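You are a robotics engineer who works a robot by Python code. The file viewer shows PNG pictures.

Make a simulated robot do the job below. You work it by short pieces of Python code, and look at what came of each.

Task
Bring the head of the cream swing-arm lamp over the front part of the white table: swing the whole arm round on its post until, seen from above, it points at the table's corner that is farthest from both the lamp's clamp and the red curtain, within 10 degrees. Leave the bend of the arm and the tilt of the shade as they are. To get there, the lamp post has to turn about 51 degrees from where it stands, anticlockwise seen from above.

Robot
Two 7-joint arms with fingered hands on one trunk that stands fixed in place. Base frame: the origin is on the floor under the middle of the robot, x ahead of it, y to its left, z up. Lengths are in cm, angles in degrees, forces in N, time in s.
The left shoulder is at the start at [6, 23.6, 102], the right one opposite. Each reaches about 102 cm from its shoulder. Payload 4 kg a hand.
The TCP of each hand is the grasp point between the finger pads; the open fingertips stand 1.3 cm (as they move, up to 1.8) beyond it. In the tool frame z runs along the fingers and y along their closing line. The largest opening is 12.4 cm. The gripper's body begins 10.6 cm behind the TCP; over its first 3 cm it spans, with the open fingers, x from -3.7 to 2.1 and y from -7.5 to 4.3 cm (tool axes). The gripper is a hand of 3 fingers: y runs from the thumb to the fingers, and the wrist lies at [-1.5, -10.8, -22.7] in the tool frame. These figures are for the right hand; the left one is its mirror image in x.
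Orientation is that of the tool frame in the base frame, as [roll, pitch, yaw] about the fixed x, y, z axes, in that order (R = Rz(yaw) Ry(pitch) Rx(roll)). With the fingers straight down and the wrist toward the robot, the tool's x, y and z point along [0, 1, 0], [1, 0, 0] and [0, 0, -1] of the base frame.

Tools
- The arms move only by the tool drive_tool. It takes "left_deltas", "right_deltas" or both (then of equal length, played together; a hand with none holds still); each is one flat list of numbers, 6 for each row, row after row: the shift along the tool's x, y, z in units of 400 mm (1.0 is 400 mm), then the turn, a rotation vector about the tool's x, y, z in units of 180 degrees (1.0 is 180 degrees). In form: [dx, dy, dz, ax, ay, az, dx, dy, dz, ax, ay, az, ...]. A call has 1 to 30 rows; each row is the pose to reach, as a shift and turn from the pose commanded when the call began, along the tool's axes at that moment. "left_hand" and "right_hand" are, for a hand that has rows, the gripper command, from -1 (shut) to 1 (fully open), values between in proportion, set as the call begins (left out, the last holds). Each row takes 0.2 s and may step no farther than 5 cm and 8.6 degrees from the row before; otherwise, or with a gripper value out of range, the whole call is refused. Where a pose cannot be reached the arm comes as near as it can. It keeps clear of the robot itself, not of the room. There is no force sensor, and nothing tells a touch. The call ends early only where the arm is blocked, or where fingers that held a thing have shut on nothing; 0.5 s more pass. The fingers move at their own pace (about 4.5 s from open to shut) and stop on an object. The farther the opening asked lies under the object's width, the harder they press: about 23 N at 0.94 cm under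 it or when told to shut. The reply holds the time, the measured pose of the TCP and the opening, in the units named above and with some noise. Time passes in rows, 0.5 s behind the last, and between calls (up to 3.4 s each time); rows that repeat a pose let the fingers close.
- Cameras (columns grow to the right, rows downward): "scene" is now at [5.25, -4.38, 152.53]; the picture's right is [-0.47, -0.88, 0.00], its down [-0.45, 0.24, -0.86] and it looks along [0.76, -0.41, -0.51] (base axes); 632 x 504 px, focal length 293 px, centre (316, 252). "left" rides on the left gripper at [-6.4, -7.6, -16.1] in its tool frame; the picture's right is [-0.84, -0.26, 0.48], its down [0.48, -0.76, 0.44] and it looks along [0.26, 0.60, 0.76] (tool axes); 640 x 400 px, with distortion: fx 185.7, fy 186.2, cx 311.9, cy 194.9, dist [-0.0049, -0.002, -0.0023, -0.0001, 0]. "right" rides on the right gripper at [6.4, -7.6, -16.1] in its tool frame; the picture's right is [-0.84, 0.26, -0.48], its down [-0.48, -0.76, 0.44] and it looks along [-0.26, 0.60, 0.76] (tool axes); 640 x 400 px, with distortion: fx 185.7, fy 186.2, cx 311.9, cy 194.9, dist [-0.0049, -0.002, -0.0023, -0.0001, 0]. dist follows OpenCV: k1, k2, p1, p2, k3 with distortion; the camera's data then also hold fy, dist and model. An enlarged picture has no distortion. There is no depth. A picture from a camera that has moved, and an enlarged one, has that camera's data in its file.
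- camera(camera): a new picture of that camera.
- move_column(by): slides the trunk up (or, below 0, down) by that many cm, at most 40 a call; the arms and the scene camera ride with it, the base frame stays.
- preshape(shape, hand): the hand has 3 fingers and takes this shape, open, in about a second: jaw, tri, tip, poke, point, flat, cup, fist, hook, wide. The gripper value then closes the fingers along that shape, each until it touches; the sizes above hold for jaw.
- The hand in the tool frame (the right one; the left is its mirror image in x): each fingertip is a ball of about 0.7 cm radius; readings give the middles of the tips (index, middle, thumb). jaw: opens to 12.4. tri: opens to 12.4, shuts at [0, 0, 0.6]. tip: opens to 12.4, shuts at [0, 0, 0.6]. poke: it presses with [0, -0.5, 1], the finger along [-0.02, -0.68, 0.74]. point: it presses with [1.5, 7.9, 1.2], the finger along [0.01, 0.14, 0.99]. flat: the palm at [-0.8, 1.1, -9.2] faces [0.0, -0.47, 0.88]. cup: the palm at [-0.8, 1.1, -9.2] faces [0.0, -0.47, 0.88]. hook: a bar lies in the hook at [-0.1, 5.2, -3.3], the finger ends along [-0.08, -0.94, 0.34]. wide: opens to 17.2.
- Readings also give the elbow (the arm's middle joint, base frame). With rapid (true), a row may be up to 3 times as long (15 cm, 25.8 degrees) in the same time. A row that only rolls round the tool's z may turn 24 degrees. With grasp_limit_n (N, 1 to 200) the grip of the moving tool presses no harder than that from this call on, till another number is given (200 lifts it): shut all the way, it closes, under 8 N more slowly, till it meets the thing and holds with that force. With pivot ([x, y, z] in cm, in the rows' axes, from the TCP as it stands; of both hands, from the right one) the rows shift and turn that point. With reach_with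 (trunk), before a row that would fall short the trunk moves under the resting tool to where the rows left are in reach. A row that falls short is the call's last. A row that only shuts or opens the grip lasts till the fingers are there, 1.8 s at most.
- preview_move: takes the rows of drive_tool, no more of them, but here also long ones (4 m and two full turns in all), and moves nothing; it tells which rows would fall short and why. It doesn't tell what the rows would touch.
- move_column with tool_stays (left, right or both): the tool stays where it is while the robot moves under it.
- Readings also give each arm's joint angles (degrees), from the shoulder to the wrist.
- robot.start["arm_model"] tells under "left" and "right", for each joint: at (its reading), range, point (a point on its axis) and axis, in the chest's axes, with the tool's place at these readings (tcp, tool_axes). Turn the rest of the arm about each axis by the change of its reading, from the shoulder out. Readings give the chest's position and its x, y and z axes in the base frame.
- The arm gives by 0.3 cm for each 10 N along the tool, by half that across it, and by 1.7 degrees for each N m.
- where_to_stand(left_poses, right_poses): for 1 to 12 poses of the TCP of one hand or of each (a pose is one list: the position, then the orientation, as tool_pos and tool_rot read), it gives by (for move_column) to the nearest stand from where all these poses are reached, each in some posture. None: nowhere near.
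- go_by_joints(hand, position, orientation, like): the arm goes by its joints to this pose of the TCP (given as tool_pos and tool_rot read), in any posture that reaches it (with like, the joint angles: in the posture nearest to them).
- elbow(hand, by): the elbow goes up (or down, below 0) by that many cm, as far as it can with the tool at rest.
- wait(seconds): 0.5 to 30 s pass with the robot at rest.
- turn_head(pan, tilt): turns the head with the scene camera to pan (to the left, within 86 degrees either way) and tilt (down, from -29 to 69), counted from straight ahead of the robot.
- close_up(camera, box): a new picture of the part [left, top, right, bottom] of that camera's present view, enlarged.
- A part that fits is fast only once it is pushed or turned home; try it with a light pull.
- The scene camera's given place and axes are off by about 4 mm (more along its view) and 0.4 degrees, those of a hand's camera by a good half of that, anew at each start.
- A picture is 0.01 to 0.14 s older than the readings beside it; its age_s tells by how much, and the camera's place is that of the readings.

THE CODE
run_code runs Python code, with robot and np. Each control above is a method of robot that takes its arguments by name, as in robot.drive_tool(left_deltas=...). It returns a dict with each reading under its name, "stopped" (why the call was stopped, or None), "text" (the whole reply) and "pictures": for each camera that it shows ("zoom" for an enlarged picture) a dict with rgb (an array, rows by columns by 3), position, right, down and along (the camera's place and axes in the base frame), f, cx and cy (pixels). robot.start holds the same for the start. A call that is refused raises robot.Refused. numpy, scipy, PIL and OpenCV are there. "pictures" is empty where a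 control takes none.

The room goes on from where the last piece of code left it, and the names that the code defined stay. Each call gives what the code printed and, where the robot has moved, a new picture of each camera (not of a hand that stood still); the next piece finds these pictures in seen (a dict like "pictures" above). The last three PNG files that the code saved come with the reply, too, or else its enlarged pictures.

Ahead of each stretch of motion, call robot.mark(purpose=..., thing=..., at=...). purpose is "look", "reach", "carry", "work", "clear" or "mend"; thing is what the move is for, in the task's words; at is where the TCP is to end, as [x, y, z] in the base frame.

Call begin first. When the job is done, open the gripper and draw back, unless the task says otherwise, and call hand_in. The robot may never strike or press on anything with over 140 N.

Request:
begin()

```text
The code runs in /workdir/runs/start0.
time_s: 0.0
left_tool_pos: [54.66, 11.26, 103.15]
left_tool_rot: [-180.0, 0.0, 90.0]
left_width: 12.36
left_shape: jaw
left_fingertips: [[-0.81, 6.85, 0.45], [0.83, 6.91, 0.45], [0.0, -6.89, 0.25]]
left_joint angles: [-24.8, 9.4, 1.2, 118.7, -57.3, 37.5, 61.8]
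left_elbow: [15.27, 32.56, 139.74]
right_tool_pos: [52.42, -46.56, 104.67]
right_tool_rot: [-179.9, 0.1, 90.0]
right_width: 12.36
right_shape: jaw
right_fingertips: [[0.87, 6.92, 0.54], [-0.93, 6.96, 0.47], [-0.04, -6.89, 0.28]]
right_joint angles: [21.9, -3.1, 0.1, 110.9, -3.4, 30.9, -26.3]
right_elbow: [7.68, -37.92, 139.36]
trunk travel left (down, up): [-38.3, 20.7]
chest position: [0.25, -0.03, 102.06]
chest axes: [[1.0, -0.0002, -0.0013], [0.0002, 1.0, 0.0006], [0.0013, -0.0006, 1.0]]
head pan, tilt: [-28.1, 30.5]
at 0 s; pictures: scene, right, left
```

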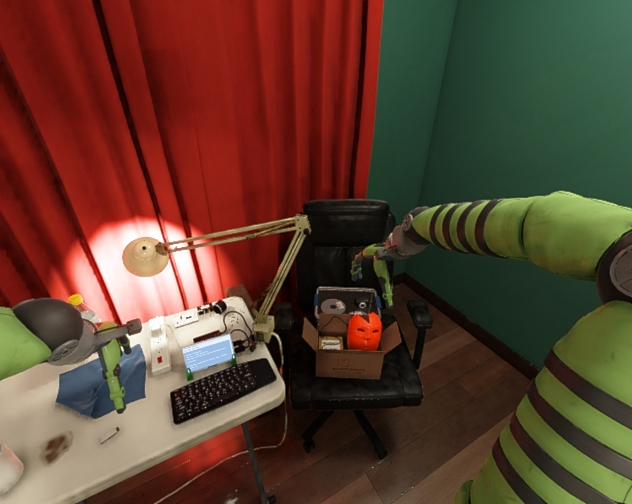

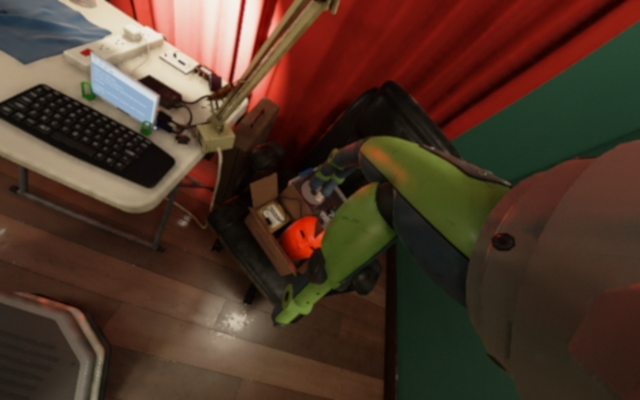

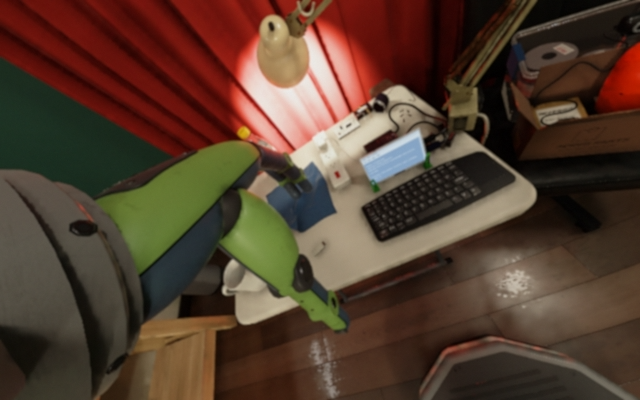

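```python
from PIL import Image
import pickle
S=robot.start
print(S.keys())
for k,p in S['pictures'].items():
    print(k,{a:b for a,b in p.items() if a!='rgb'})
print(S['arm_model'])
z1=robot.close_up(camera='scene',box=[110,190,330,365])
z2=robot.close_up(camera='scene',box=[225,200,335,290])
z3=robot.close_up(camera='scene',box=[220,280,330,368])
print(z1['text'])
```

```text
dict_keys(['stopped', 'text', 'time_s', 'left_tool_pos', 'left_tool_rot', 'left_width', 'left_shape', 'left_fingertips', 'left_joint angles', 'left_elbow', 'right_tool_pos', 'right_tool_rot', 'right_width', 'right_shape', 'right_fingertips', 'right_joint angles', 'right_elbow', 'trunk travel left (down, up)', 'chest position', 'chest axes', 'head pan, tilt', 'pictures', 'arm_model'])
scene {'position': array([  5.25,  -4.38, 152.53]), 'right': array([-4.705e-01, -8.824e-01,  1.000e-04]), 'down': array([-0.449 ,  0.2393, -0.8609]), 'along': array([ 0.7596, -0.4051, -0.5088]), 'f': 292.6, 'cx': 316.0, 'cy': 252.0, 'age_s': 0.036}
right {'position': array([ 44.86, -40.35, 120.96]), 'right': array([ 0.2564, -0.8376,  0.4824]), 'down': array([-0.7607, -0.4828, -0.4339]), 'along': array([ 0.5963, -0.2558, -0.761 ]), 'f': 185.7, 'cx': 311.9, 'cy': 194.9, 'fy': 186.2, 'dist': array([-0.0049, -0.002 , -0.0023, -0.0001,  0.    ]), 'model': 'radial', 'age_s': 0.026}
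left {'position': array([ 47.26,   4.92, 119.31]), 'right': array([-0.258 , -0.8371, -0.4823]), 'down': array([-0.7596,  0.4842, -0.4342]), 'along': array([ 0.597 ,  0.2543, -0.7609]), 'f': 185.7, 'cx': 311.9, 'cy': 194.9, 'fy': 186.2, 'dist': array([-0.0049, -0.002 , -0.0023, -0.0001,  0.    ]), 'model': 'radial', 'age_s': 0.036}
{'left': {'at': [-24.77, 9.41, 1.18, 118.67, -57.28, 37.48, 61.84], 'range': [[-129.0, 129.0], [-84.0, 118.0], [-147.0, 147.0], [2.0, 147.0], [-164.0, 164.0], [-115.0, 115.0], [-172.0, 172.0]], 'point': [[5.89, 17.71, -16.14], [5.87, 23.62, 0.02], [7.63, 26.89, 11.36], [15.21, 32.72, 37.79], [25.8, 26.41, 35.59], [43.67, 12.85, 23.99], [47.89, 12.84, 18.4]], 'axis': [[-0.0012, 0.3434, 0.9392], [0.4194, 0.8527, -0.3113], [-0.1473, -0.2745, -0.9503], [0.4378, 0.8434, -0.3115], [-0.7075, 0.537, 0.4595], [0.7034, 0.4721, 0.5314], [-0.603, 0.0006, 0.7977]], 'slides': [False, False, False, False, False, False, False], 'tcp': [54.46, 11.32, 1.33], 'tool_axes': [[0.0002, 1.0, -0.0006], [1.0, -0.0002, 0.0015], [0.0015, -0.0006, -1.0]]}, 'right': {'at': [21.88, -3.14, 0.06, 110.91, -3.43, 30.91, -26.29], 'range': [[-129.0, 129.0], [-84.0, 118.0], [-147.0, 147.0], [2.0, 147.0], [-164.0, 164.0], [-115.0, 115.0], [-172.0, 172.0]], 'point': [[5.89, -17.61, -16.12], [5.87, -23.5, 0.05], [5.25, -27.35, 11.32], [7.44, -37.77, 37.33], [19.06, -42.18, 35.86], [41.41, -47.95, 25.59], [45.63, -47.95, 20.0]], 'axis': [[0.0012, 0.3424, -0.9396], [0.3723, 0.8719, 0.3182], [-0.0521, -0.3227, 0.9451], [0.3714, 0.8722, 0.3182], [0.8846, -0.2282, -0.4068], [0.3538, 0.8966, 0.2664], [0.6029, -0.0008, -0.7978]], 'slides': [False, False, False, False, False, False, False], 'tcp': [52.2, -46.46, 2.93], 'tool_axes': [[0.0005, 1.0, -0.0007], [1.0, -0.0005, 0.0013], [0.0013, -0.0007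, -1.0]]}}
2.87 times; it has an f, cx and cy of its own
at 0 s; pictures: 002_zoom.png, 003_zoom.png, 004_zoom.png
```

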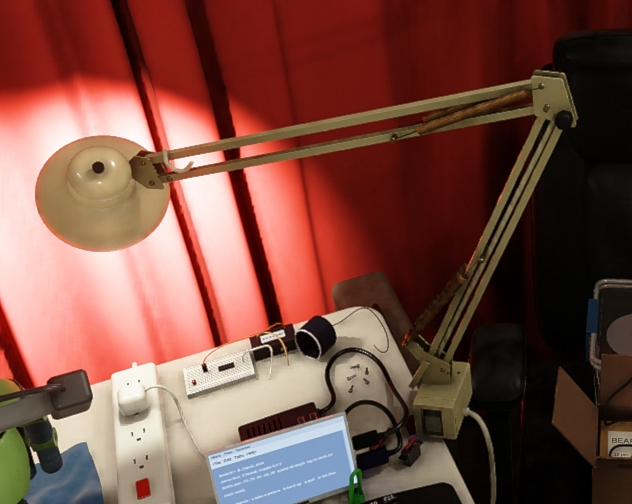

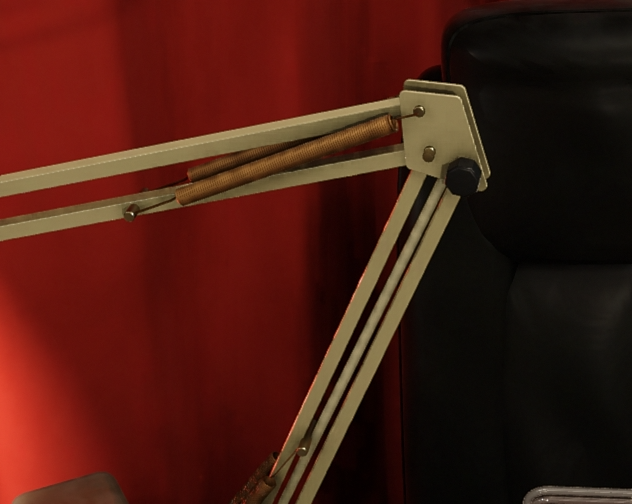

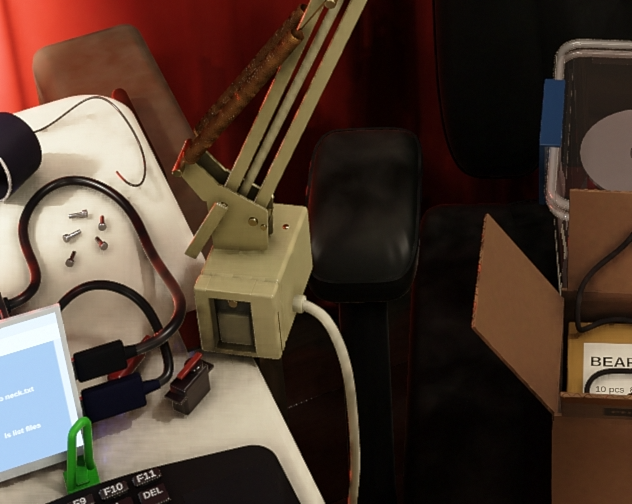

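```python
Z={}
Z['s1']=z1['pictures']['zoom'];Z['s2']=z2['pictures']['zoom'];Z['s3']=z3['pictures']['zoom']
Z['l1']=robot.close_up(camera='left',box=[220,0,380,100])['pictures']['zoom']
Z['l2']=robot.close_up(camera='left',box=[400,0,620,140])['pictures']['zoom']
Z['r1']=robot.close_up(camera='right',box=[130,0,380,160])['pictures']['zoom']
for k in Z: print(k,Z[k]['rgb'].shape,{a:b for a,b in Z[k].items() if a!='rgb'})
```

```text
s1 (504, 632, 3) {'position': array([  5.25,  -4.38, 152.53]), 'right': array([-4.705e-01, -8.824e-01,  1.000e-04]), 'down': array([-0.449 ,  0.2393, -0.8609]), 'along': array([ 0.7596, -0.4051, -0.5088]), 'f': 840.7, 'cx': 591.8, 'cy': 178.7, 'age_s': 0.036}
s2 (504, 632, 3) {'position': array([  5.25,  -4.38, 152.53]), 'right': array([-4.705e-01, -8.824e-01,  1.000e-04]), 'down': array([-0.449 ,  0.2393, -0.8609]), 'along': array([ 0.7596, -0.4051, -0.5088]), 'f': 1638.8, 'cx': 517.6, 'cy': 291.2, 'age_s': 0.036}
s3 (504, 632, 3) {'position': array([  5.25,  -4.38, 152.53]), 'right': array([-4.705e-01, -8.824e-01,  1.000e-04]), 'down': array([-0.449 ,  0.2393, -0.8609]), 'along': array([ 0.7596, -0.4051, -0.5088]), 'f': 1676.1, 'cx': 550.8, 'cy': -160.4, 'age_s': 0.036}
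l1 (397, 640, 3) {'position': array([ 47.26,   4.92, 119.31]), 'right': array([-0.258 , -0.8371, -0.4823]), 'down': array([-0.7596,  0.4842, -0.4342]), 'along': array([ 0.597 ,  0.2543, -0.7609]), 'f': 733.9, 'cx': 367.3, 'cy': 769.8, 'age_s': 0.036}
l2 (397, 640, 3) {'position': array([ 47.26,   4.92, 119.31]), 'right': array([-0.258 , -0.8371, -0.4823]), 'down': array([-0.7596,  0.4842, -0.4342]), 'along': array([ 0.597 ,  0.2543, -0.7609]), 'f': 495.7, 'cx': -231.9, 'cy': 542.5, 'age_s': 0.036}
r1 (397, 640, 3) {'position': array([ 44.86, -40.35, 120.96]), 'right': array([ 0.2564, -0.8376,  0.4824]), 'down': array([-0.7607, -0.4828, -0.4339]), 'along': array([ 0.5963, -0.2558, -0.761 ]), 'f': 455.8, 'cx': 462.4, 'cy': 481.5, 'age_s': 0.026}
at 0 s; pictures: 005_zoom.png, 006_zoom.png, 007_zoom.png
```

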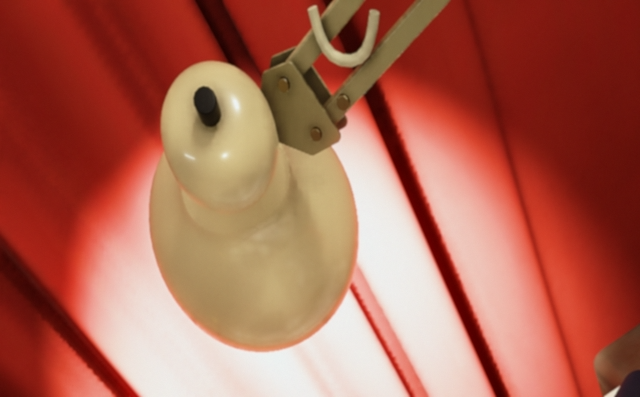

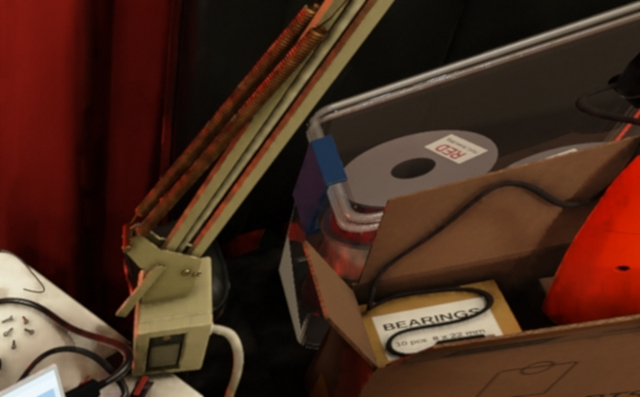

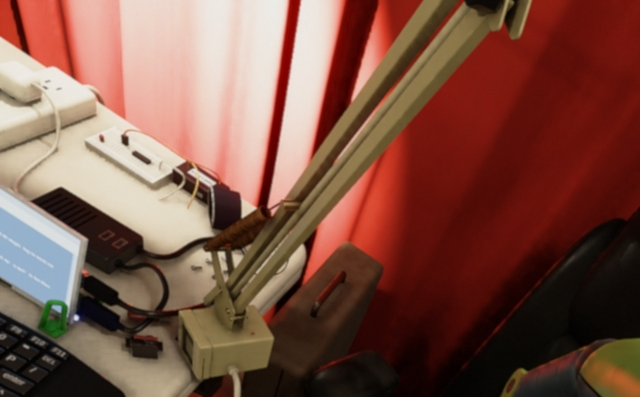

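```python
import cv2
from scipy.spatial.transform import Rotation as Rot
P0=S['pictures']
def ray(p,u,v):
    if p.get('dist') is not None:
        K=np.array([[p['f'],0,p['cx']],[0,p['fy'],p['cy']],[0,0,1]])
        x,y=cv2.undistortPoints(np.array([[[u,v]]],float),K,np.array(p['dist']))[0,0]
    else: x,y=(u-p['cx'])/p['f'],(v-p['cy'])/p['f']
    d=p['along']+x*p['right']+y*p['down']
    return np.array(p['position']),d/np.linalg.norm(d)
def tri(*obs):
    A=np.zeros((3,3));b=np.zeros(3);rs=[ray(*o) for o in obs]
    for o,d in rs:
        M=np.eye(3)-np.outer(d,d);A+=M;b+=M@o
    X=np.linalg.solve(A,b)
    return X.round(2),[round(float(np.linalg.norm(np.cross(X-o,d))),2) for o,d in rs]
def onz(p,u,v,z):
    o,d=ray(p,u,v);return (o+d*(z-o[2])/d[2]).round(2)
def proj(p,X):
    q=np.array(X)-p['position'];z=q@p['along']
    return np.array([p['cx']+p['f']*(q@p['right'])/z,p['cy']+p.get('fy',p['f'])*(q@p['down'])/z])
print('switch top',tri((Z['s1'],98,167),(Z['l1'],204,97)))
print('head bolt low',tri((Z['s1'],151,183),(Z['l1'],316,133)))
print('head bolt up',tri((Z['s1'],139,168),(Z['l1'],284,84)))
print('base bolt',tri((Z['s3'],253,221),(Z['l2'],187,272)))
print('clamp top front right',tri((Z['s3'],275,297),(Z['l2'],213,325),(Z['r1'],197,347)))
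print('clamp top front left',tri((Z['s3'],196,290),(Z['l2'],137,333),(Z['r1'],179,312)))
print('clamp top back right',tri((Z['s3'],307,207),(Z['l2'],211,258),(Z['r1'],273,339)))
print('red sw',tri((P0['scene'],159.5,360),(P0['left'],337,174),(P0['right'],86,52)))
print('kb corner',tri((P0['scene'],175,424),(P0['left'],380,241)))
print('table FR',tri((P0['scene'],282,401),(P0['left'],535,201),(P0['right'],140,212)))
Z['l3']=robot.close_up(camera='left',box=[180,220,380,345])['pictures']['zoom']
Z['s4']=robot.close_up(camera='scene',box=[115,210,215,290])['pictures']['zoom']
Z['s5']=robot.close_up(camera='scene',box=[0,264,300,504])['pictures']['zoom']
```

```text
switch top (array([ 93.04,   4.84, 110.66]), [0.04, 0.04])
head bolt low (array([ 96.44,   0.87, 105.84]), [0.11, 0.11])
head bolt up (array([ 94.73,   1.39, 108.71]), [0.15, 0.15])
base bolt (array([ 78.89, -23.63,  82.35]), [0.11, 0.11])
clamp top front right (array([ 75.22, -23.39,  79.51]), [0.14, 0.21, 0.08])
clamp top front left (array([ 78.39, -19.66,  79.16]), [0.06, 0.01, 0.06])
clamp top back right (array([ 81.66, -27.99,  79.2 ]), [0.22, 0.2, 0.06])
red sw (array([82.68,  9.75, 76.71]), [0.12, 0.08, 0.13])
kb corner (array([60.56,  7.85, 74.85]), [0.08, 0.08])
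table FR (array([ 56.22, -20.88,  70.71]), [0.91, 0.7, 0.27])
at 0 s; pictures: 008_zoom.png, 009_zoom.png, 010_zoom.png
```

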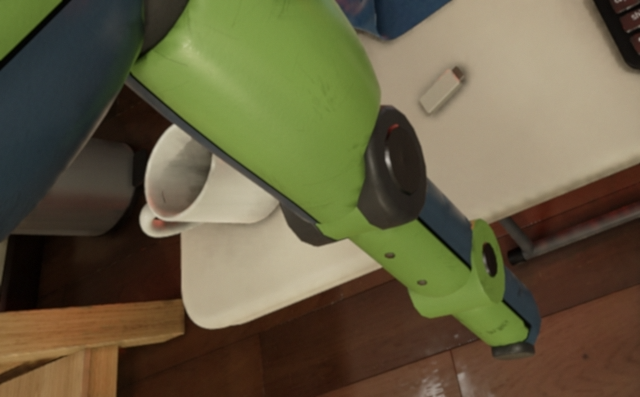

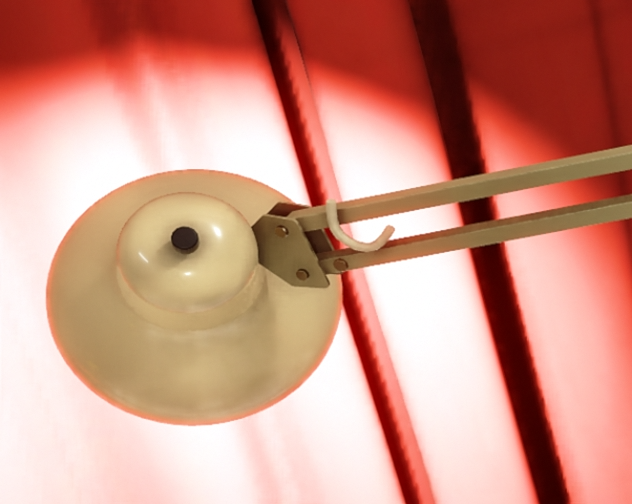

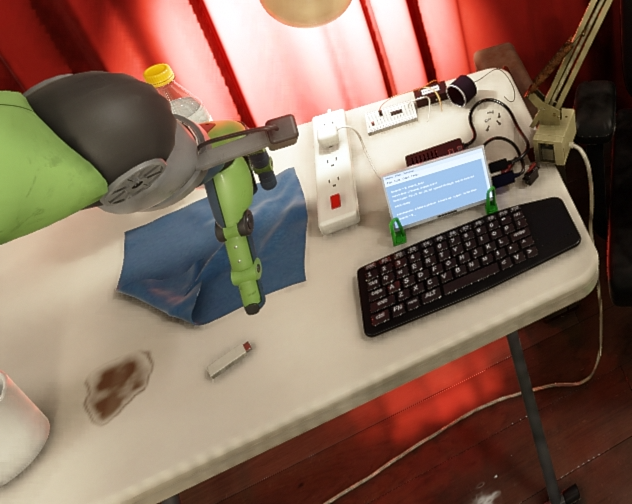

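```python
print('switch top',tri((Z['s4'],184,238),(Z['l1'],204,97)))
print('head bolt low',tri((Z['s4'],303,274),(Z['l1'],316,133)))
print('head bolt up',tri((Z['s4'],282,231),(Z['l1'],284,84)))
print('head bolt 3',tri((Z['s4'],340,265),(Z['l1'],343,101)))
print('U end1',tri((Z['s4'],331,202),(Z['l1'],313,8)))
print('U end2',tri((Z['s4'],390,228),(Z['l1'],374,12)))
print('plate corner',tri((Z['s4'],329,287),(Z['l1'],340,138)))
for z in (72,73,74):
    print(z,'corner',onz(Z['l3'],192,323,z),'edge',onz(Z['l3'],380,270,z),onz(Z['l3'],640,163,z),onz(Z['l3'],181,250,z),'scene edge',onz(Z['s5'],300,412,z),onz(Z['s5'],540,305,z))
Z['l4']=robot.close_up(camera='left',box=[430,65,510,135])['pictures']['zoom']
Z['r2']=robot.close_up(camera='right',box=[175,85,265,160])['pictures']['zoom']
Z['r3']=robot.close_up(camera='right',box=[270,0,370,60])['pictures']['zoom']
```

```text
switch top (array([ 93.19,   4.85, 110.64]), [0.05, 0.05])
head bolt low (array([ 96.58,   0.82, 105.78]), [0.06, 0.06])
head bolt up (array([ 96.8 ,   1.15, 108.2 ]), [0.06, 0.06])
head bolt 3 (array([ 95.45,  -0.93, 106.39]), [0.08, 0.08])
U end1 (array([ 95.02,  -1.35, 110.02]), [0.07, 0.07])
U end2 (array([ 93.61,  -3.54, 108.7 ]), [0.07, 0.07])
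plate corner (array([ 96.04,  -0.13, 105.05]), [0.04, 0.04])
72 corner [56.68 54.88 72.  ] edge [54.89 33.86 72.  ] [55.  10.8 72. ] [63.32 56.18 72.  ] scene edge [56.86 16.24 72.  ] [ 56.07 -12.59  72.  ]
73 corner [56.48 53.82 73.  ] edge [54.73 33.25 73.  ] [54.83 10.68 73.  ] [62.98 55.1  73.  ] scene edge [56.22 15.99 73.  ] [ 55.44 -12.49  73.  ]
74 corner [56.28 52.77 74.  ] edge [54.57 32.64 74.  ] [54.67 10.55 74.  ] [62.64 54.02 74.  ] scene edge [55.58 15.73 74.  ] [ 54.81 -12.39  74.  ]
at 0 s; pictures: 011_zoom.png, 012_zoom.png, 013_zoom.png
```

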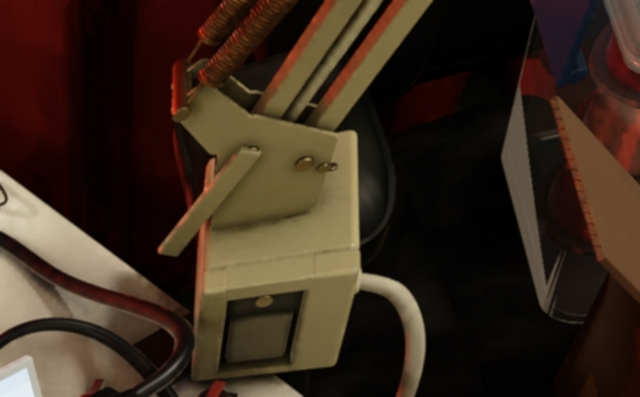

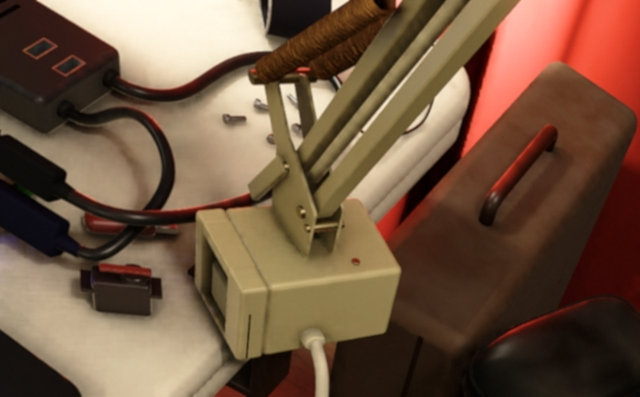

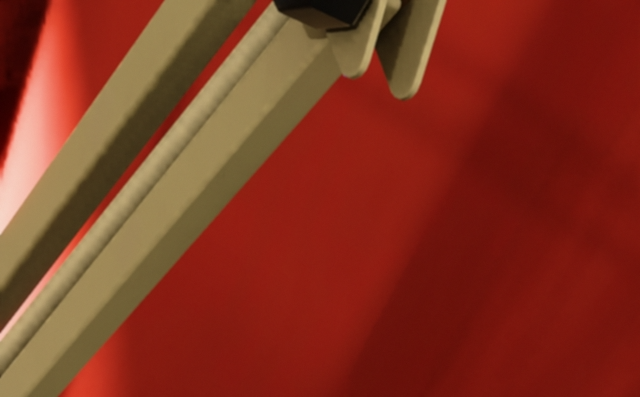

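```python
print('bolt1',tri((Z['s3'],253,221),(Z['l4'],304,163),(Z['r2'],301,211)))
print('bolt2',tri((Z['s3'],264,224),(Z['l4'],324,167),(Z['r2'],309,228)))
print('brk bottom rear near',tri((Z['s3'],266,250),(Z['l4'],312,211),(Z['r2'],306,255)))
print('brk bottom front near',tri((Z['s3'],213,247),(Z['l4'],211,229),(Z['r2'],274,215)))
print('clamp',tri((Z['s3'],275,297),(Z['l4'],359,274),(Z['r2'],241,293)),tri((Z['s3'],196,290),(Z['l4'],204,291),(Z['r2'],196,212)),tri((Z['s3'],307,207),(Z['l4'],356,131),(Z['r2'],401,268)))
print('elbow near plate',tri((Z['s2'],483,189),(Z['r3'],352,74)))
print('elbow far plate',tri((Z['s2'],489,177),(Z['r3'],403,95)))
e=tri((Z['s2'],483,189),(Z['r3'],352,74))[0]
pts=np.array([e[:2],[78.89,-23.63],[96.58,.82],[96.8,1.15],[96.04,-.13]])
c=pts.mean(0);u=np.linalg.svd(pts-c)[2][0];u*=np.sign(u[1]);n=np.array([-u[1],u[0]])
print('heading',np.degrees(np.arctan2(u[1],u[0])),(pts-c)@n)
def onplane(p,uu,vv,c,n):
    o,d=ray(p,uu,vv);t=((c-o[:2])@n)/(d[:2]@n);return (o+t*d).round(2)
cb=c-0.3*n
for nm,p,a,b in [('up bar top near edge',Z['s4'],400,196),('up bar bottom',Z['s4'],400,211),('up top',Z['s4'],620,155),('up bot',Z['s4'],620,171),('low top',Z['s4'],420,242),('low bot',Z['s4'],420,257),('low top',Z['s4'],620,205),('low bot',Z['s4'],620,220),('up top',Z['s2'],390,105),('up bot',Z['s2'],390,117),('low bot',Z['s2'],390,168),('spring bolt',Z['s2'],131,212),('elbow top',Z['s2'],405,92),('elbow top',Z['s2'],460,97)]:
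    X=onplane(p,a,b,cb,n);print(nm,X,'r',round((X[:2]-[80,-23.6])@u,1))
```

```text
bolt1 (array([ 79.37, -23.86,  81.9 ]), [0.12, 0.16, 0.07])
bolt2 (array([ 79.09, -24.44,  81.51]), [0.21, 0.22, 0.06])
brk bottom rear near (array([ 79.21, -24.4 ,  79.4 ]), [0.14, 0.24, 0.12])
brk bottom front near (array([ 81.1 , -21.81,  79.08]), [0.32, 0.09, 0.25])
clamp (array([ 75.48, -23.51,  79.21]), [0.15, 0.21, 0.06]) (array([ 78.31, -19.65,  79.26]), [0.05, 0.06, 0.03]) (array([ 81.75, -27.98,  79.27]), [0.11, 0.22, 0.14])
elbow near plate (array([ 70.54, -37.26, 115.33]), [0.06, 0.06])
elbow far plate (array([ 71.4 , -38.03, 115.41]), [0.04, 0.04])
heading 55.23128621828854 [-0.35947843  0.55403779 -0.03462081 -0.02715469 -0.13278386]
up bar top near edge [ 93.36  -4.28 110.42] r 23.5
up bar bottom [ 93.48  -4.11 109.58] r 23.7
up top [ 86.78 -13.76 113.32] r 11.9
up bot [ 86.87 -13.63 112.47] r 12.1
low top [ 93.14  -4.61 107.9 ] r 23.1
low bot [ 93.26  -4.43 107.04] r 23.3
low top [ 87.06 -13.35 110.63] r 12.4
low bot [ 87.15 -13.23 109.81] r 12.6
up top [ 73.08 -33.49 119.62] r -12.1
up bot [ 73.1  -33.47 118.98] r -12.0
low bot [ 73.16 -33.38 116.19] r -11.9
spring bolt [ 81.   -22.08 112.86] r 1.8
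elbow top [ 72.65 -34.12 120.35] r -12.8
elbow top [ 71.11 -36.34 120.23] r -15.5
at 0 s; pictures: none, as the robot has not moved
```

```python
AX=np.array([80.5,-23.8]);H0=55.2
def frame(h,r,z,a,s):
    hr=np.radians(h);U=np.array([np.cos(hr),np.sin(hr),0]);N=np.array([-U[1],U[0],0])
    R=np.column_stack([U,-N,[0,0,-1]])
    R=Rot.from_rotvec(N*np.radians(s)).as_matrix()@Rot.from_rotvec(-U*np.radians(a)).as_matrix()@R
    return np.r_[AX,z]+r*U,R
def pose(p,R): return [float(v) for v in np.r_[p,Rot.from_matrix(R).as_euler('xyz',degrees=True)].round(2)]
print(frame(H0,18,111.4,20,14))
print('bottle cap',tri((P0['scene'],75,299),(P0['left'],243,132)))
for hand in ('left','right'):
  for r in (16,19):
    for s in (0,14):
      for a in (0,10,20,30):
        zz=111.4-(r-18)*0.25
        ps=[pose(*frame(H0,r,zz+7,a,s))]+[pose(*frame(h,r,zz,a,s)) for h in (H0,80,108)]
        o=robot.where_to_stand(**{hand+'_poses':ps})
        print(hand,r,s,a,o['text'].replace('\n',' | ')[:150])
```

```text
(array([ 90.77284422,  -9.01931424, 111.4       ]), array([[ 0.55376094,  0.81884993,  0.15110799],
       [ 0.79675757, -0.46835167, -0.38186921],
       [-0.2419219 ,  0.33186068, -0.91177973]]))
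bottle cap (array([102.31,  28.17,  94.07]), [0.04, 0.04])
left 16 0 0 by: None
left 16 0 10 by: None
left 16 0 20 by: None
left 16 0 30 by: 20.0
left 16 14 0 by: None
left 16 14 10 by: None
left 16 14 20 by: None
left 16 14 30 by: 20.0
left 19 0 0 by: None
left 19 0 10 by: None
left 19 0 20 by: None
left 19 0 30 by: 20.0
left 19 14 0 by: None
left 19 14 10 by: None
left 19 14 20 by: None
left 19 14 30 by: None
right 16 0 0 by: None
right 16 0 10 by: None
right 16 0 20 by: 20.0
right 16 0 30 by: 20.0
right 16 14 0 by: None
right 16 14 10 by: None
right 16 14 20 by: None
right 16 14 30 by: None
right 19 0 0 by: None
right 19 0 10 by: None
right 19 0 20 by: None
right 19 0 30 by: 20.0
right 19 14 0 by: None
right 19 14 10 by: None
right 19 14 20 by: None
right 19 14 30 by: None
at 0 s; pictures: scene
```

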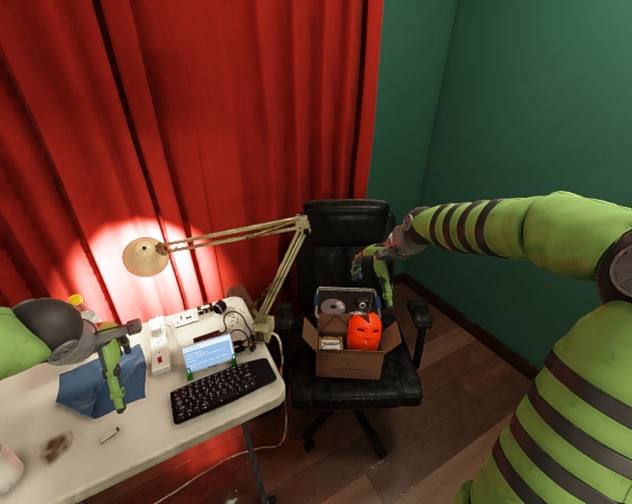

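```python
for hand in ('right','left'):
  for r in (17,):
    for s in (-5,-10,-15,-20,-30):
      for a in (0,10,15,20):
        zz=111.4-(r-18)*0.25
        p,R=frame(H0,r,zz,a,s)
        ps=[pose(p-5*R[:,2],R)]+[pose(*frame(h,r,zz,a,s)) for h in (H0,80,108)]
        o=robot.where_to_stand(**{hand+'_poses':ps})
        sg=1 if hand=='right' else -1
        w=p+R@[-1.5*sg,-10.8,-22.7]
        print(hand,r,s,a,o['text'].replace('\n',' | ')[:150],w.round(1),np.linalg.norm(w-[6.1,-23.5*sg,120]).round(1))
```

```text
right 17 -5 0 by: None [ 79.4  -6.5 134.1] 76.5
right 17 -5 10 by: None [ 76.4  -4.2 131.9] 73.8
right 17 -5 15 by: 20.0 [ 75.   -3.1 130.6] 72.6
right 17 -5 20 by: 20.0 [ 73.8  -2.1 129.1] 71.5
right 17 -10 0 by: None [ 78.2  -8.1 133.7] 75.0
right 17 -10 10 by: 20.0 [ 75.4  -5.7 131.6] 72.4
right 17 -10 15 by: 20.0 [ 74.1  -4.5 130.2] 71.3
right 17 -10 20 by: 20.0 [ 72.9  -3.3 128.8] 70.3
right 17 -15 0 by: 20.0 [ 77.2  -9.7 133.2] 73.6
right 17 -15 10 by: 20.0 [ 74.4  -7.1 131. ] 71.1
right 17 -15 15 by: 20.0 [ 73.2  -5.8 129.7] 70.0
right 17 -15 20 by: 20.0 [ 72.1  -4.6 128.3] 69.1
right 17 -20 0 by: 20.0 [ 76.1 -11.2 132.5] 72.2
right 17 -20 10 by: 20.0 [ 73.4  -8.4 130.4] 69.8
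right 17 -20 15 by: 20.0 [ 72.3  -7.1 129.1] 68.8
right 17 -20 20 by: 20.0 [ 71.2  -5.7 127.7] 68.0
right 17 -30 0 by: 20.0 [ 74.1 -14.1 130.6] 69.5
right 17 -30 10 by: 20.0 [ 71.6 -11.  128.6] 67.3
right 17 -30 15 by: 20.0 [ 70.6  -9.5 127.5] 66.4
right 17 -30 20 by: 20.0 [ 69.7  -7.9 126.2] 65.8
left 17 -5 0 by: None [ 81.1  -4.1 134.4] 81.2
left 17 -5 10 by: None [ 78.1  -1.8 132.2] 77.2
left 17 -5 15 by: None [ 76.7  -0.7 130.8] 75.4
left 17 -5 20 by: None [ 75.5   0.3 129.4] 73.7
left 17 -10 0 by: None [ 79.9  -5.7 134.3] 80.7
left 17 -10 10 by: None [ 77.   -3.2 132.1] 76.8
left 17 -10 15 by: None [ 75.8  -2.  130.8] 75.0
left 17 -10 20 by: 20.0 [ 74.6  -0.9 129.3] 73.3
left 17 -15 0 by: None [ 78.8  -7.3 134. ] 80.2
left 17 -15 10 by: None [ 76.   -4.7 131.8] 76.3
left 17 -15 15 by: None [ 74.8  -3.4 130.5] 74.5
left 17 -15 20 by: 20.0 [ 73.7  -2.2 129.1] 72.9
left 17 -20 0 by: None [ 77.7  -8.9 133.5] 79.7
left 17 -20 10 by: None [ 75.   -6.1 131.4] 75.9
left 17 -20 15 by: None [ 73.9  -4.7 130.1] 74.1
left 17 -20 20 by: 20.0 [ 72.9  -3.4 128.7] 72.5
left 17 -30 0 by: None [ 75.6 -11.9 132.1] 78.9
left 17 -30 10 by: None [ 73.1  -8.9 130.1] 75.1
left 17 -30 15 by: 20.0 [ 72.1  -7.3 129. ] 73.4
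left 17 -30 20 by: 20.0 [ 71.2  -5.8 127.7] 71.8
at 0 s; pictures: scene
```

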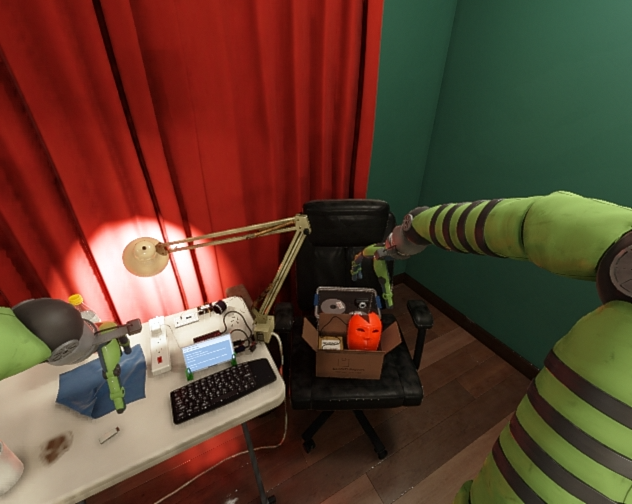

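```python
robot.mark(purpose='reach',thing='cream swing-arm lamp',at=[52.4,-46.6,124.7])
o=robot.move_column(by=20)
print(o['text'])
```

```text
time_s: 2.9
left_tool_pos: [54.71, 11.03, 123.08]
left_tool_rot: [-180.0, -0.1, 90.0]
left_width: 12.36
left_shape: jaw
left_fingertips: [[-0.81, 6.85, 0.45], [0.83, 6.91, 0.45], [0.0, -6.89, 0.25]]
left_joint angles: [-25.1, 9.6, 0.8, 118.6, -57.3, 37.4, 61.9]
left_elbow: [15.53, 32.33, 159.84]
right_tool_pos: [52.48, -46.48, 124.59]
right_tool_rot: [-179.8, 0.0, 90.0]
right_width: 12.36
right_shape: jaw
right_fingertips: [[0.87, 6.92, 0.54], [-0.93, 6.96, 0.47], [-0.04, -6.89, 0.28]]
right_joint angles: [21.6, -3.0, -0.3, 111.0, -3.4, 30.8, -26.3]
right_elbow: [7.59, -37.81, 159.23]
trunk travel left (down, up): [-58.3, 0.7]
chest position: [0.15, -0.04, 122.08]
chest axes: [[1.0, 0.0, -0.0014], [0.0, 1.0, 0.0006], [0.0014, -0.0006, 1.0]]
head pan, tilt: [-28.1, 30.5]
at 3 s; pictures: scene, right, left
```

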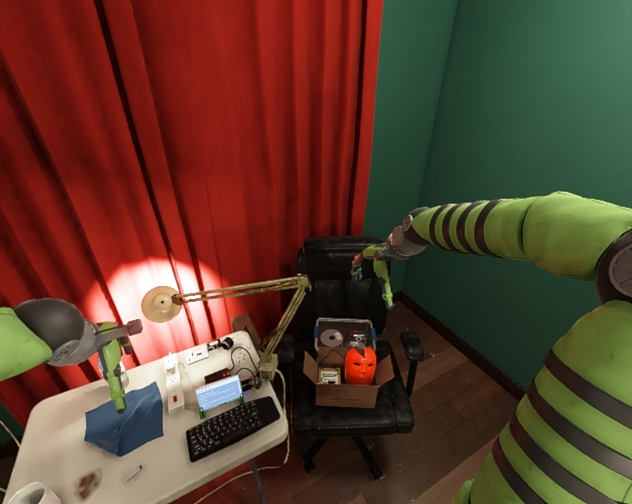

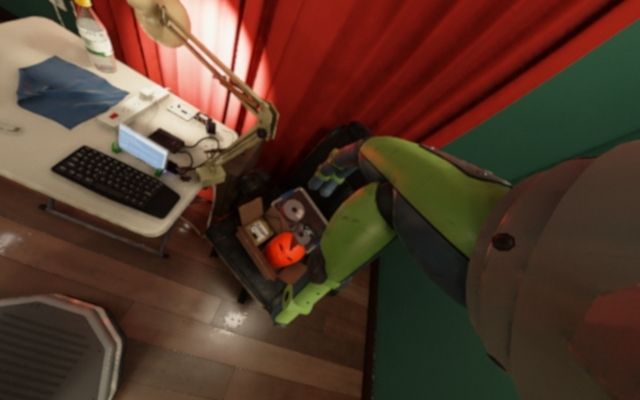

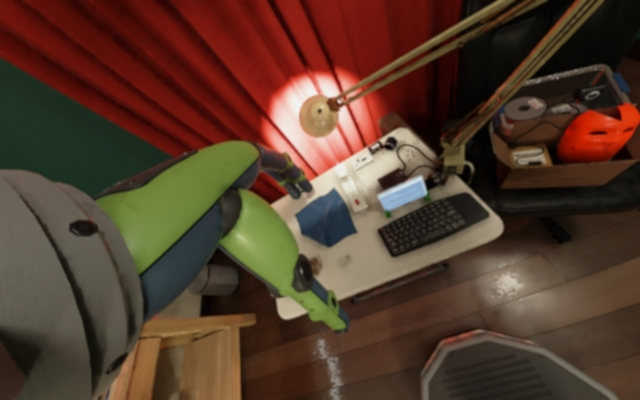

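```python
P1=dict(seen);last=o
Z['r4']=robot.close_up(camera='right',box=[120,0,300,150])['pictures']['zoom']
Z['l5']=robot.close_up(camera='left',box=[295,15,495,140])['pictures']['zoom']
Z['s6']=robot.close_up(camera='scene',box=[135,240,320,388])['pictures']['zoom']
```

```text
at 3 s; pictures: 090_zoom.png, 091_zoom.png, 092_zoom.png
```

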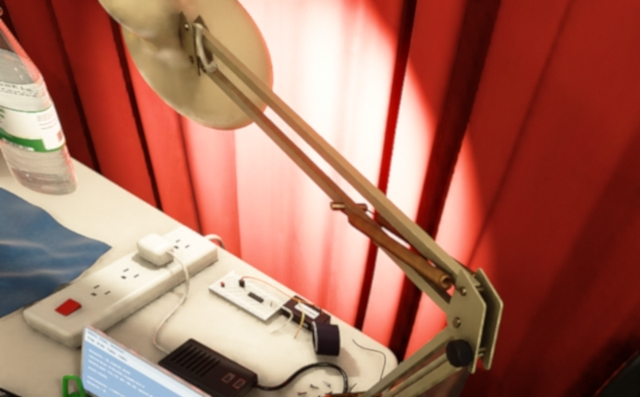

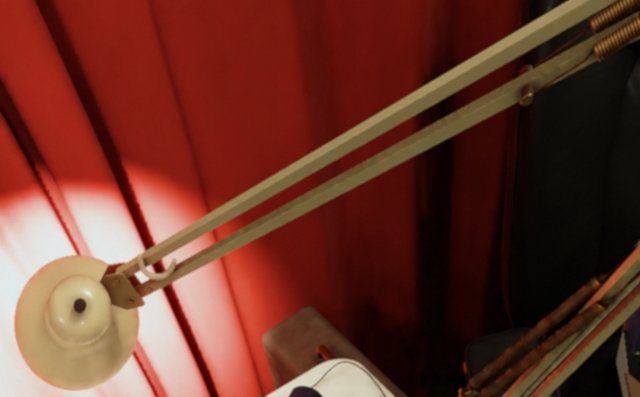

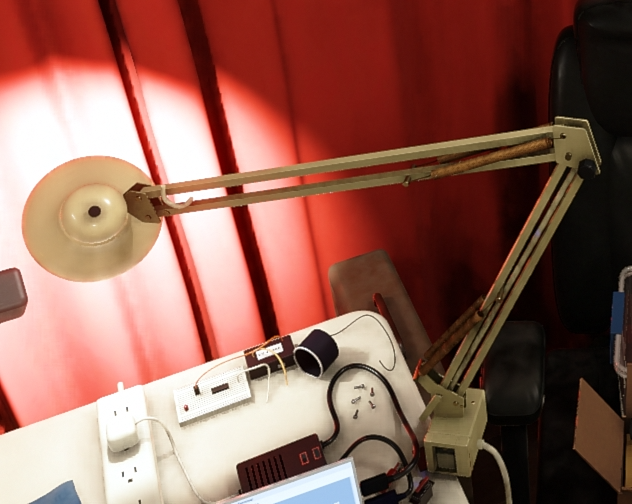

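```python
U=np.array([np.cos(np.radians(H0)),np.sin(np.radians(H0)),0]);N=np.array([-U[1],U[0],0]);A3=np.r_[AX,0]
def loc(X): return np.array([(X-A3)@U,(X-A3)@N,X[2]]).round(2)
def linefit(obs,rs):
    pl=[]
    for p,a,b in obs:
        o,d1=ray(p,*a);_,d2=ray(p,*b);m=np.cross(d1,d2);m/=np.linalg.norm(m);pl.append((m,m@o))
    for r in rs:
        M=np.array([[m@N,m[2]] for m,_ in pl]);b=np.array([d-m@(A3+r*U) for m,d in pl])
        x=np.linalg.lstsq(M,b,rcond=None)[0];print('r',r,'n,z',x.round(2),(M@x-b).round(2))
topobs=[(Z['r4'],(240,70),(420,237)),(Z['l5'],(200,227),(560,20)),(Z['s6'],(200,185),(500,138)),(Z['s4'],(400,200),(620,159))]
linefit(topobs,(5,17,23))
linefit([(Z['r4'],(240,100),(320,178)),(Z['l5'],(200,260),(490,105)),(Z['s6'],(200,205),(390,178)),(Z['s4'],(420,246),(620,208))],(17,))
ref={'switch':tri((Z['s6'],94,212),(Z['l5'],80,305),(Z['s4'],184,238),(Z['l1'],204,97)),
'springpin':tri((Z['s6'],406,183),(Z['l5'],526,100),(Z['r4'],333,206)),
'elbow bolt':tri((Z['s6'],568,157),(Z['r4'],457,322),(Z['s2'],429,154)),
'head bolt low':tri((Z['s6'],148,217),(Z['l5'],132,302),(Z['s4'],303,274),(Z['l1'],316,133))}
for k,v in ref.items(): print(k,v,loc(v[0]))
from scipy.spatial.transform import Slerp
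from scipy.interpolate import CubicSpline
def cur(o,h='right'): return np.array(o[h+'_tool_pos']),Rot.from_euler('xyz',o[h+'_tool_rot'],degrees=True).as_matrix()
def rows(p0,R0,poses):
    out=[]
    for p,R in poses: out+=list(R0.T@(p-p0)/40)+list(Rot.from_matrix(R0.T@R).as_rotvec()/np.pi)
    return [float(v) for v in out]
p0,R0=cur(last)
pg,Rg=frame(H0,17,111.6,12,-10)
pre=pg-5.5*Rg[:,2]
way=np.array([p0,A3-17*U+7.5*N+[0,0,127.3],A3+2*U+3*N+[0,0,124.5],pre])
d=np.r_[0,np.cumsum(np.linalg.norm(np.diff(way,axis=0),axis=1))];sp=CubicSpline(d/d[-1],way)
sl=Slerp([0,1],Rot.from_matrix([R0,Rg]))
n_=22;ts=(1-np.cos(np.pi*np.arange(1,n_+1)/n_))/2
path=[(sp(t),sl(t).as_matrix()) for t in ts]
for p,R in path[::2]: print(loc(p))
print(robot.preview_move(right_deltas=rows(p0,R0,path+[(pg,Rg)]+[frame(h,17,111.6,12,-10) for h in (65,75,85,95,108)]))['text'])
```

```text
r 5 n,z [  0.23 114.61] [-0.02 -0.23  0.17  0.08]
r 17 n,z [  1.17 111.99] [-0.03 -0.19  0.16  0.06]
r 23 n,z [  1.64 110.68] [-0.03 -0.18  0.16  0.05]
r 17 n,z [  1.12 109.43] [-0.02 -0.22  0.18  0.05]
switch (array([ 92.63,   4.89, 110.77]), [0.11, 0.21, 0.15, 0.09]) [ 30.48   6.41 110.77]
springpin (array([ 80.16, -21.73, 112.9 ]), [0.17, 0.18, 0.01]) [  1.51   1.46 112.9 ]
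elbow bolt (array([ 71.87, -34.87, 117.12]), [0.11, 0.02, 0.09]) [-14.02   0.77 117.12]
head bolt low (array([ 95.82,   0.86, 106.02]), [0.18, 0.27, 0.17, 0.07]) [ 28.99   1.49 106.02]
[-34.35  10.06 124.66]
[-32.27   9.94 125.21]
[-28.25   9.53 126.1 ]
[-22.56   8.64 126.94]
[-15.7    7.21 127.31]
[ -8.28   5.43 126.85]
[ -1.02   3.67 125.42]
[  5.42   2.32 123.19]
[ 10.55   1.52 120.63]
[ 14.07   1.21 118.38]
[ 15.84   1.15 117.07]
every row is in reach
right fingertips at the last pose, as now bent (base frame): [[81.5, -5.0, 113.0], [82.0, -6.6, 112.7], [68.7, -9.5, 110.3]]
at 3 s; pictures: scene
```

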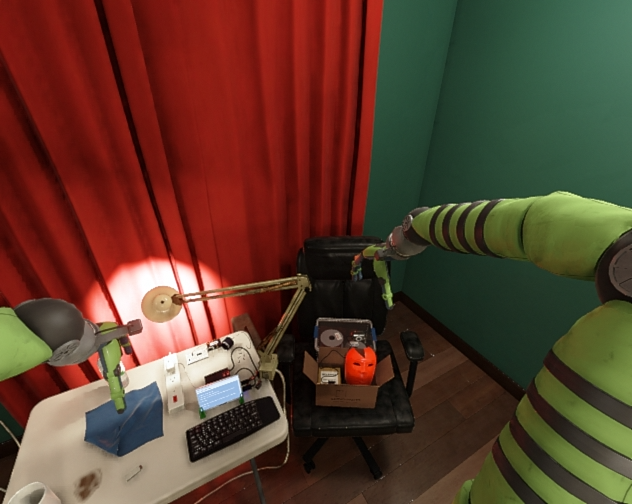

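```python
robot.mark(purpose='reach',thing='arm of the cream swing-arm lamp',at=[float(v) for v in pg.round(1)])
last=robot.drive_tool(right_deltas=rows(p0,R0,path),right_hand=-0.25)
print(last['text']);print(pose(pre,Rg))
Z['r5']=robot.close_up(camera='right',box=[200,130,440,280])['pictures']['zoom']
Z['l6']=robot.close_up(camera='left',box=[295,0,495,125])['pictures']['zoom']
Z['s7']=robot.close_up(camera='scene',box=[135,200,320,348])['pictures']['zoom']
```

```text
time_s: 8.5
left_tool_pos: [54.72, 11.33, 123.22]
left_tool_rot: [-180.0, 0.0, 90.0]
left_width: 12.36
left_shape: jaw
left_fingertips: [[-0.81, 6.85, 0.45], [0.83, 6.91, 0.45], [0.0, -6.89, 0.25]]
left_joint angles: [-25.2, 9.2, 0.9, 118.8, -57.1, 37.6, 61.8]
left_elbow: [15.37, 32.66, 160.04]
right_tool_pos: [88.56, -9.99, 117.36]
right_tool_rot: [167.9, -9.9, 55.0]
right_width: 4.61
right_shape: jaw
right_fingertips: [[0.81, 2.95, 0.5], [-0.9, 3.04, 0.51], [-0.01, -3.11, 0.67]]
right_joint angles: [-18.2, 55.6, 0.0, 58.4, -71.0, 50.3, 90.7]
right_elbow: [39.32, -19.68, 143.69]
right joints allow a turn about the tool's z of: [30.0, -110.0]
trunk travel left (down, up): [-58.3, 0.7]
chest position: [0.25, 0.04, 121.96]
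chest axes: [[1.0, 0.0, -0.0023], [0.0, 1.0, -0.0003], [0.0023, 0.0003, 1.0]]
head pan, tilt: [-28.1, 30.5]
[88.73, -9.95, 116.9, 168.0, -10.0, 55.2]
at 9 s; pictures: scene, right, 096_zoom.png, 097_zoom.png, 098_zoom.png
```

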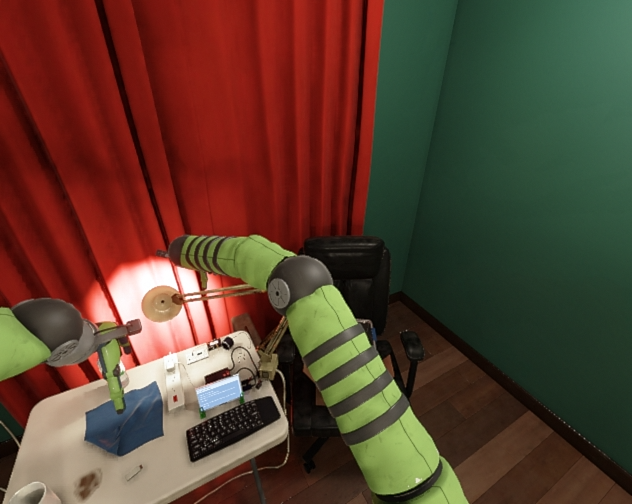

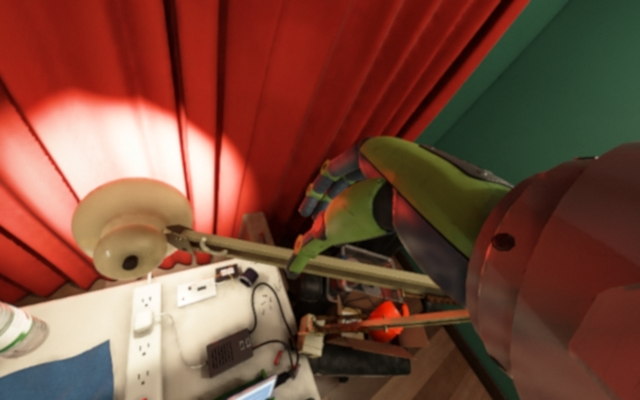

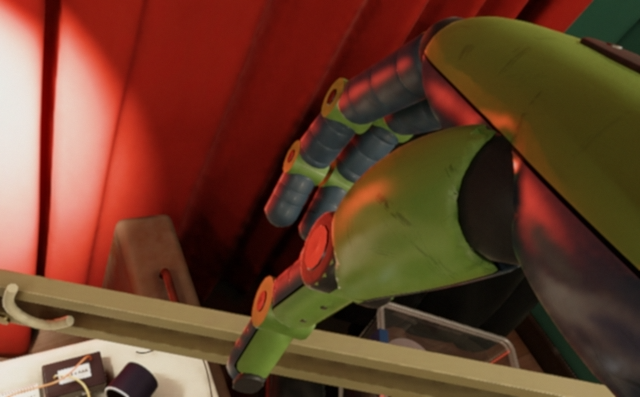

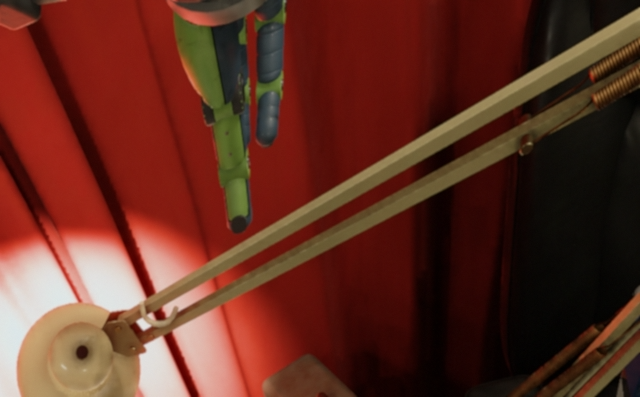

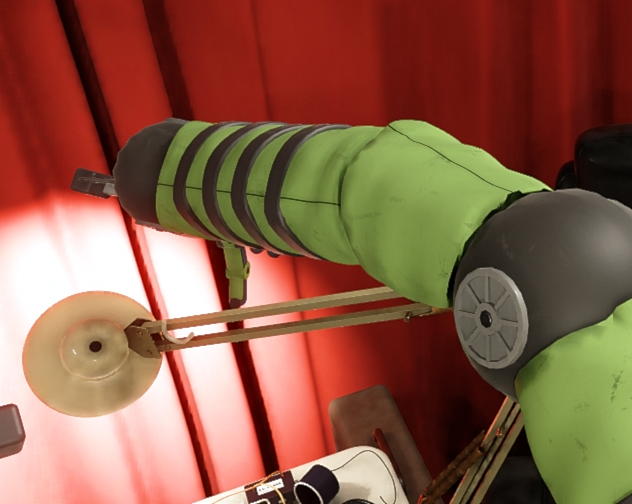

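```python
P2=dict(seen)
Z['r6']=robot.close_up(camera='right',box=[200,210,320,285])['pictures']['zoom']
for x in (110,200,400):
    print(x,[(y,int(Z['r5']['rgb'][y,x,1])) for y in range(int(275+x*0.165),min(396,int(335+x*.19)),2)])
for x in (260,400,500):
    y0=int(243-(x-260)*0.585)
    print(x,[(y,int(Z['l6']['rgb'][y,x,1])) for y in range(y0-18,y0+19,2)])
p1,R1=cur(last)
th=p1+R1@np.array(last['right_fingertips'][2]);print('thumb',loc(th),proj(Z['l6'],th),proj(Z['r5'],th),proj(Z['s7'],th))
for i in (0,1):
    t=p1+R1@np.array(last['right_fingertips'][i]);print(i,loc(t),proj(Z['l6'],t),proj(Z['r5'],t))
```

```text
110 [(293, 123), (295, 124), (297, 125), (299, 124), (301, 123), (303, 123), (305, 122), (307, 133), (309, 117), (311, 108), (313, 110), (315, 112), (317, 95), (319, 54), (321, 57), (323, 60), (325, 63), (327, 67), (329, 70), (331, 66), (333, 82), (335, 109), (337, 112), (339, 111), (341, 155), (343, 215), (345, 211), (347, 211), (349, 209), (351, 208), (353, 205)]
200 [(308, 120), (310, 125), (312, 125), (314, 126), (316, 126), (318, 128), (320, 128), (322, 125), (324, 129), (326, 113), (328, 106), (330, 103), (332, 102), (334, 93), (336, 56), (338, 56), (340, 61), (342, 64), (344, 66), (346, 72), (348, 75), (350, 86), (352, 100), (354, 103), (356, 104), (358, 118), (360, 190), (362, 195), (364, 196), (366, 193), (368, 190), (370, 192), (372, 193)]
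400 [(341, 89), (343, 89), (345, 99), (347, 130), (349, 133), (351, 134), (353, 134), (355, 135), (357, 135), (359, 134), (361, 132), (363, 138), (365, 119), (367, 99), (369, 99), (371, 97), (373, 85), (375, 56), (377, 58), (379, 61), (381, 66), (383, 70), (385, 72), (387, 73), (389, 83), (391, 97), (393, 98), (395, 96)]
260 [(225, 21), (227, 22), (229, 27), (231, 82), (233, 125), (235, 125), (237, 127), (239, 119), (241, 96), (243, 93), (245, 95), (247, 95), (249, 93), (251, 66), (253, 23), (255, 21), (257, 20), (259, 18), (261, 19)]
400 [(143, 15), (145, 14), (147, 34), (149, 112), (151, 136), (153, 133), (155, 131), (157, 129), (159, 102), (161, 95), (163, 95), (165, 94), (167, 95), (169, 96), (171, 79), (173, 29), (175, 14), (177, 14), (179, 14)]
500 [(84, 9), (86, 9), (88, 34), (90, 115), (92, 136), (94, 135), (96, 133), (98, 136), (100, 118), (102, 99), (104, 98), (106, 95), (108, 96), (110, 96), (112, 95), (114, 90), (116, 43), (118, 9), (120, 8)]
thumb [ 16.17   4.16 116.07] [241.13025845 213.34283988] [251.95450407 372.43277275] [240.87086843 299.47385087]
0 [ 16.71  -1.73 117.63] [241.0411966  135.20205143] [282.65564689 216.42729272]
1 [ 15.02  -1.81 117.34] [268.24368719 128.27363734] [317.39385412 233.39207056]
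at 9 s; pictures: 100_zoom.png
```

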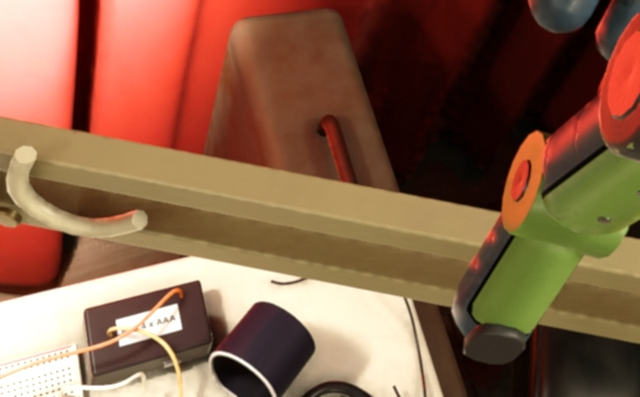

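```python
linefit([(Z['r5'],(110,308),(400,364.5)),(Z['l6'],(260,239.7),(500,100))],(10,17,23))
linefit([(Z['r5'],(110,304),(400,359)),(Z['l6'],(260,241),(500,102.3))],(10,17,23))
print(loc(tri((Z['r6'],139,219),(Z['l6'],175,309),(Z['s7'],192,334))[0]),loc(tri((Z['r6'],26,155),(Z['l6'],143,305),(Z['s7'],164,321))[0]))
print(loc(tri((P2['right'],130,264),(Z['l6'],81,352),(Z['s7'],95,346))[0]))
Z['r7']=robot.close_up(camera='right',box=[270,300,390,375])['pictures']['zoom']
Z['r8']=robot.close_up(camera='right',box=[60,170,240,290])['pictures']['zoom']
```

```text
r 10 n,z [  0.42 113.27] [0. 0.]
r 17 n,z [  0.53 111.47] [0. 0.]
r 23 n,z [  0.62 109.92] [-0.  0.]
r 10 n,z [-4.000e-02  1.129e+02] [0. 0.]
r 17 n,z [  0.13 111.16] [0. 0.]
r 23 n,z [  0.28 109.66] [0. 0.]
[ 23.82   1.24 108.71] [ 26.44   1.16 109.88]
[ 30.7    5.97 110.4 ]
at 9 s; pictures: 101_zoom.png, 102_zoom.png
```

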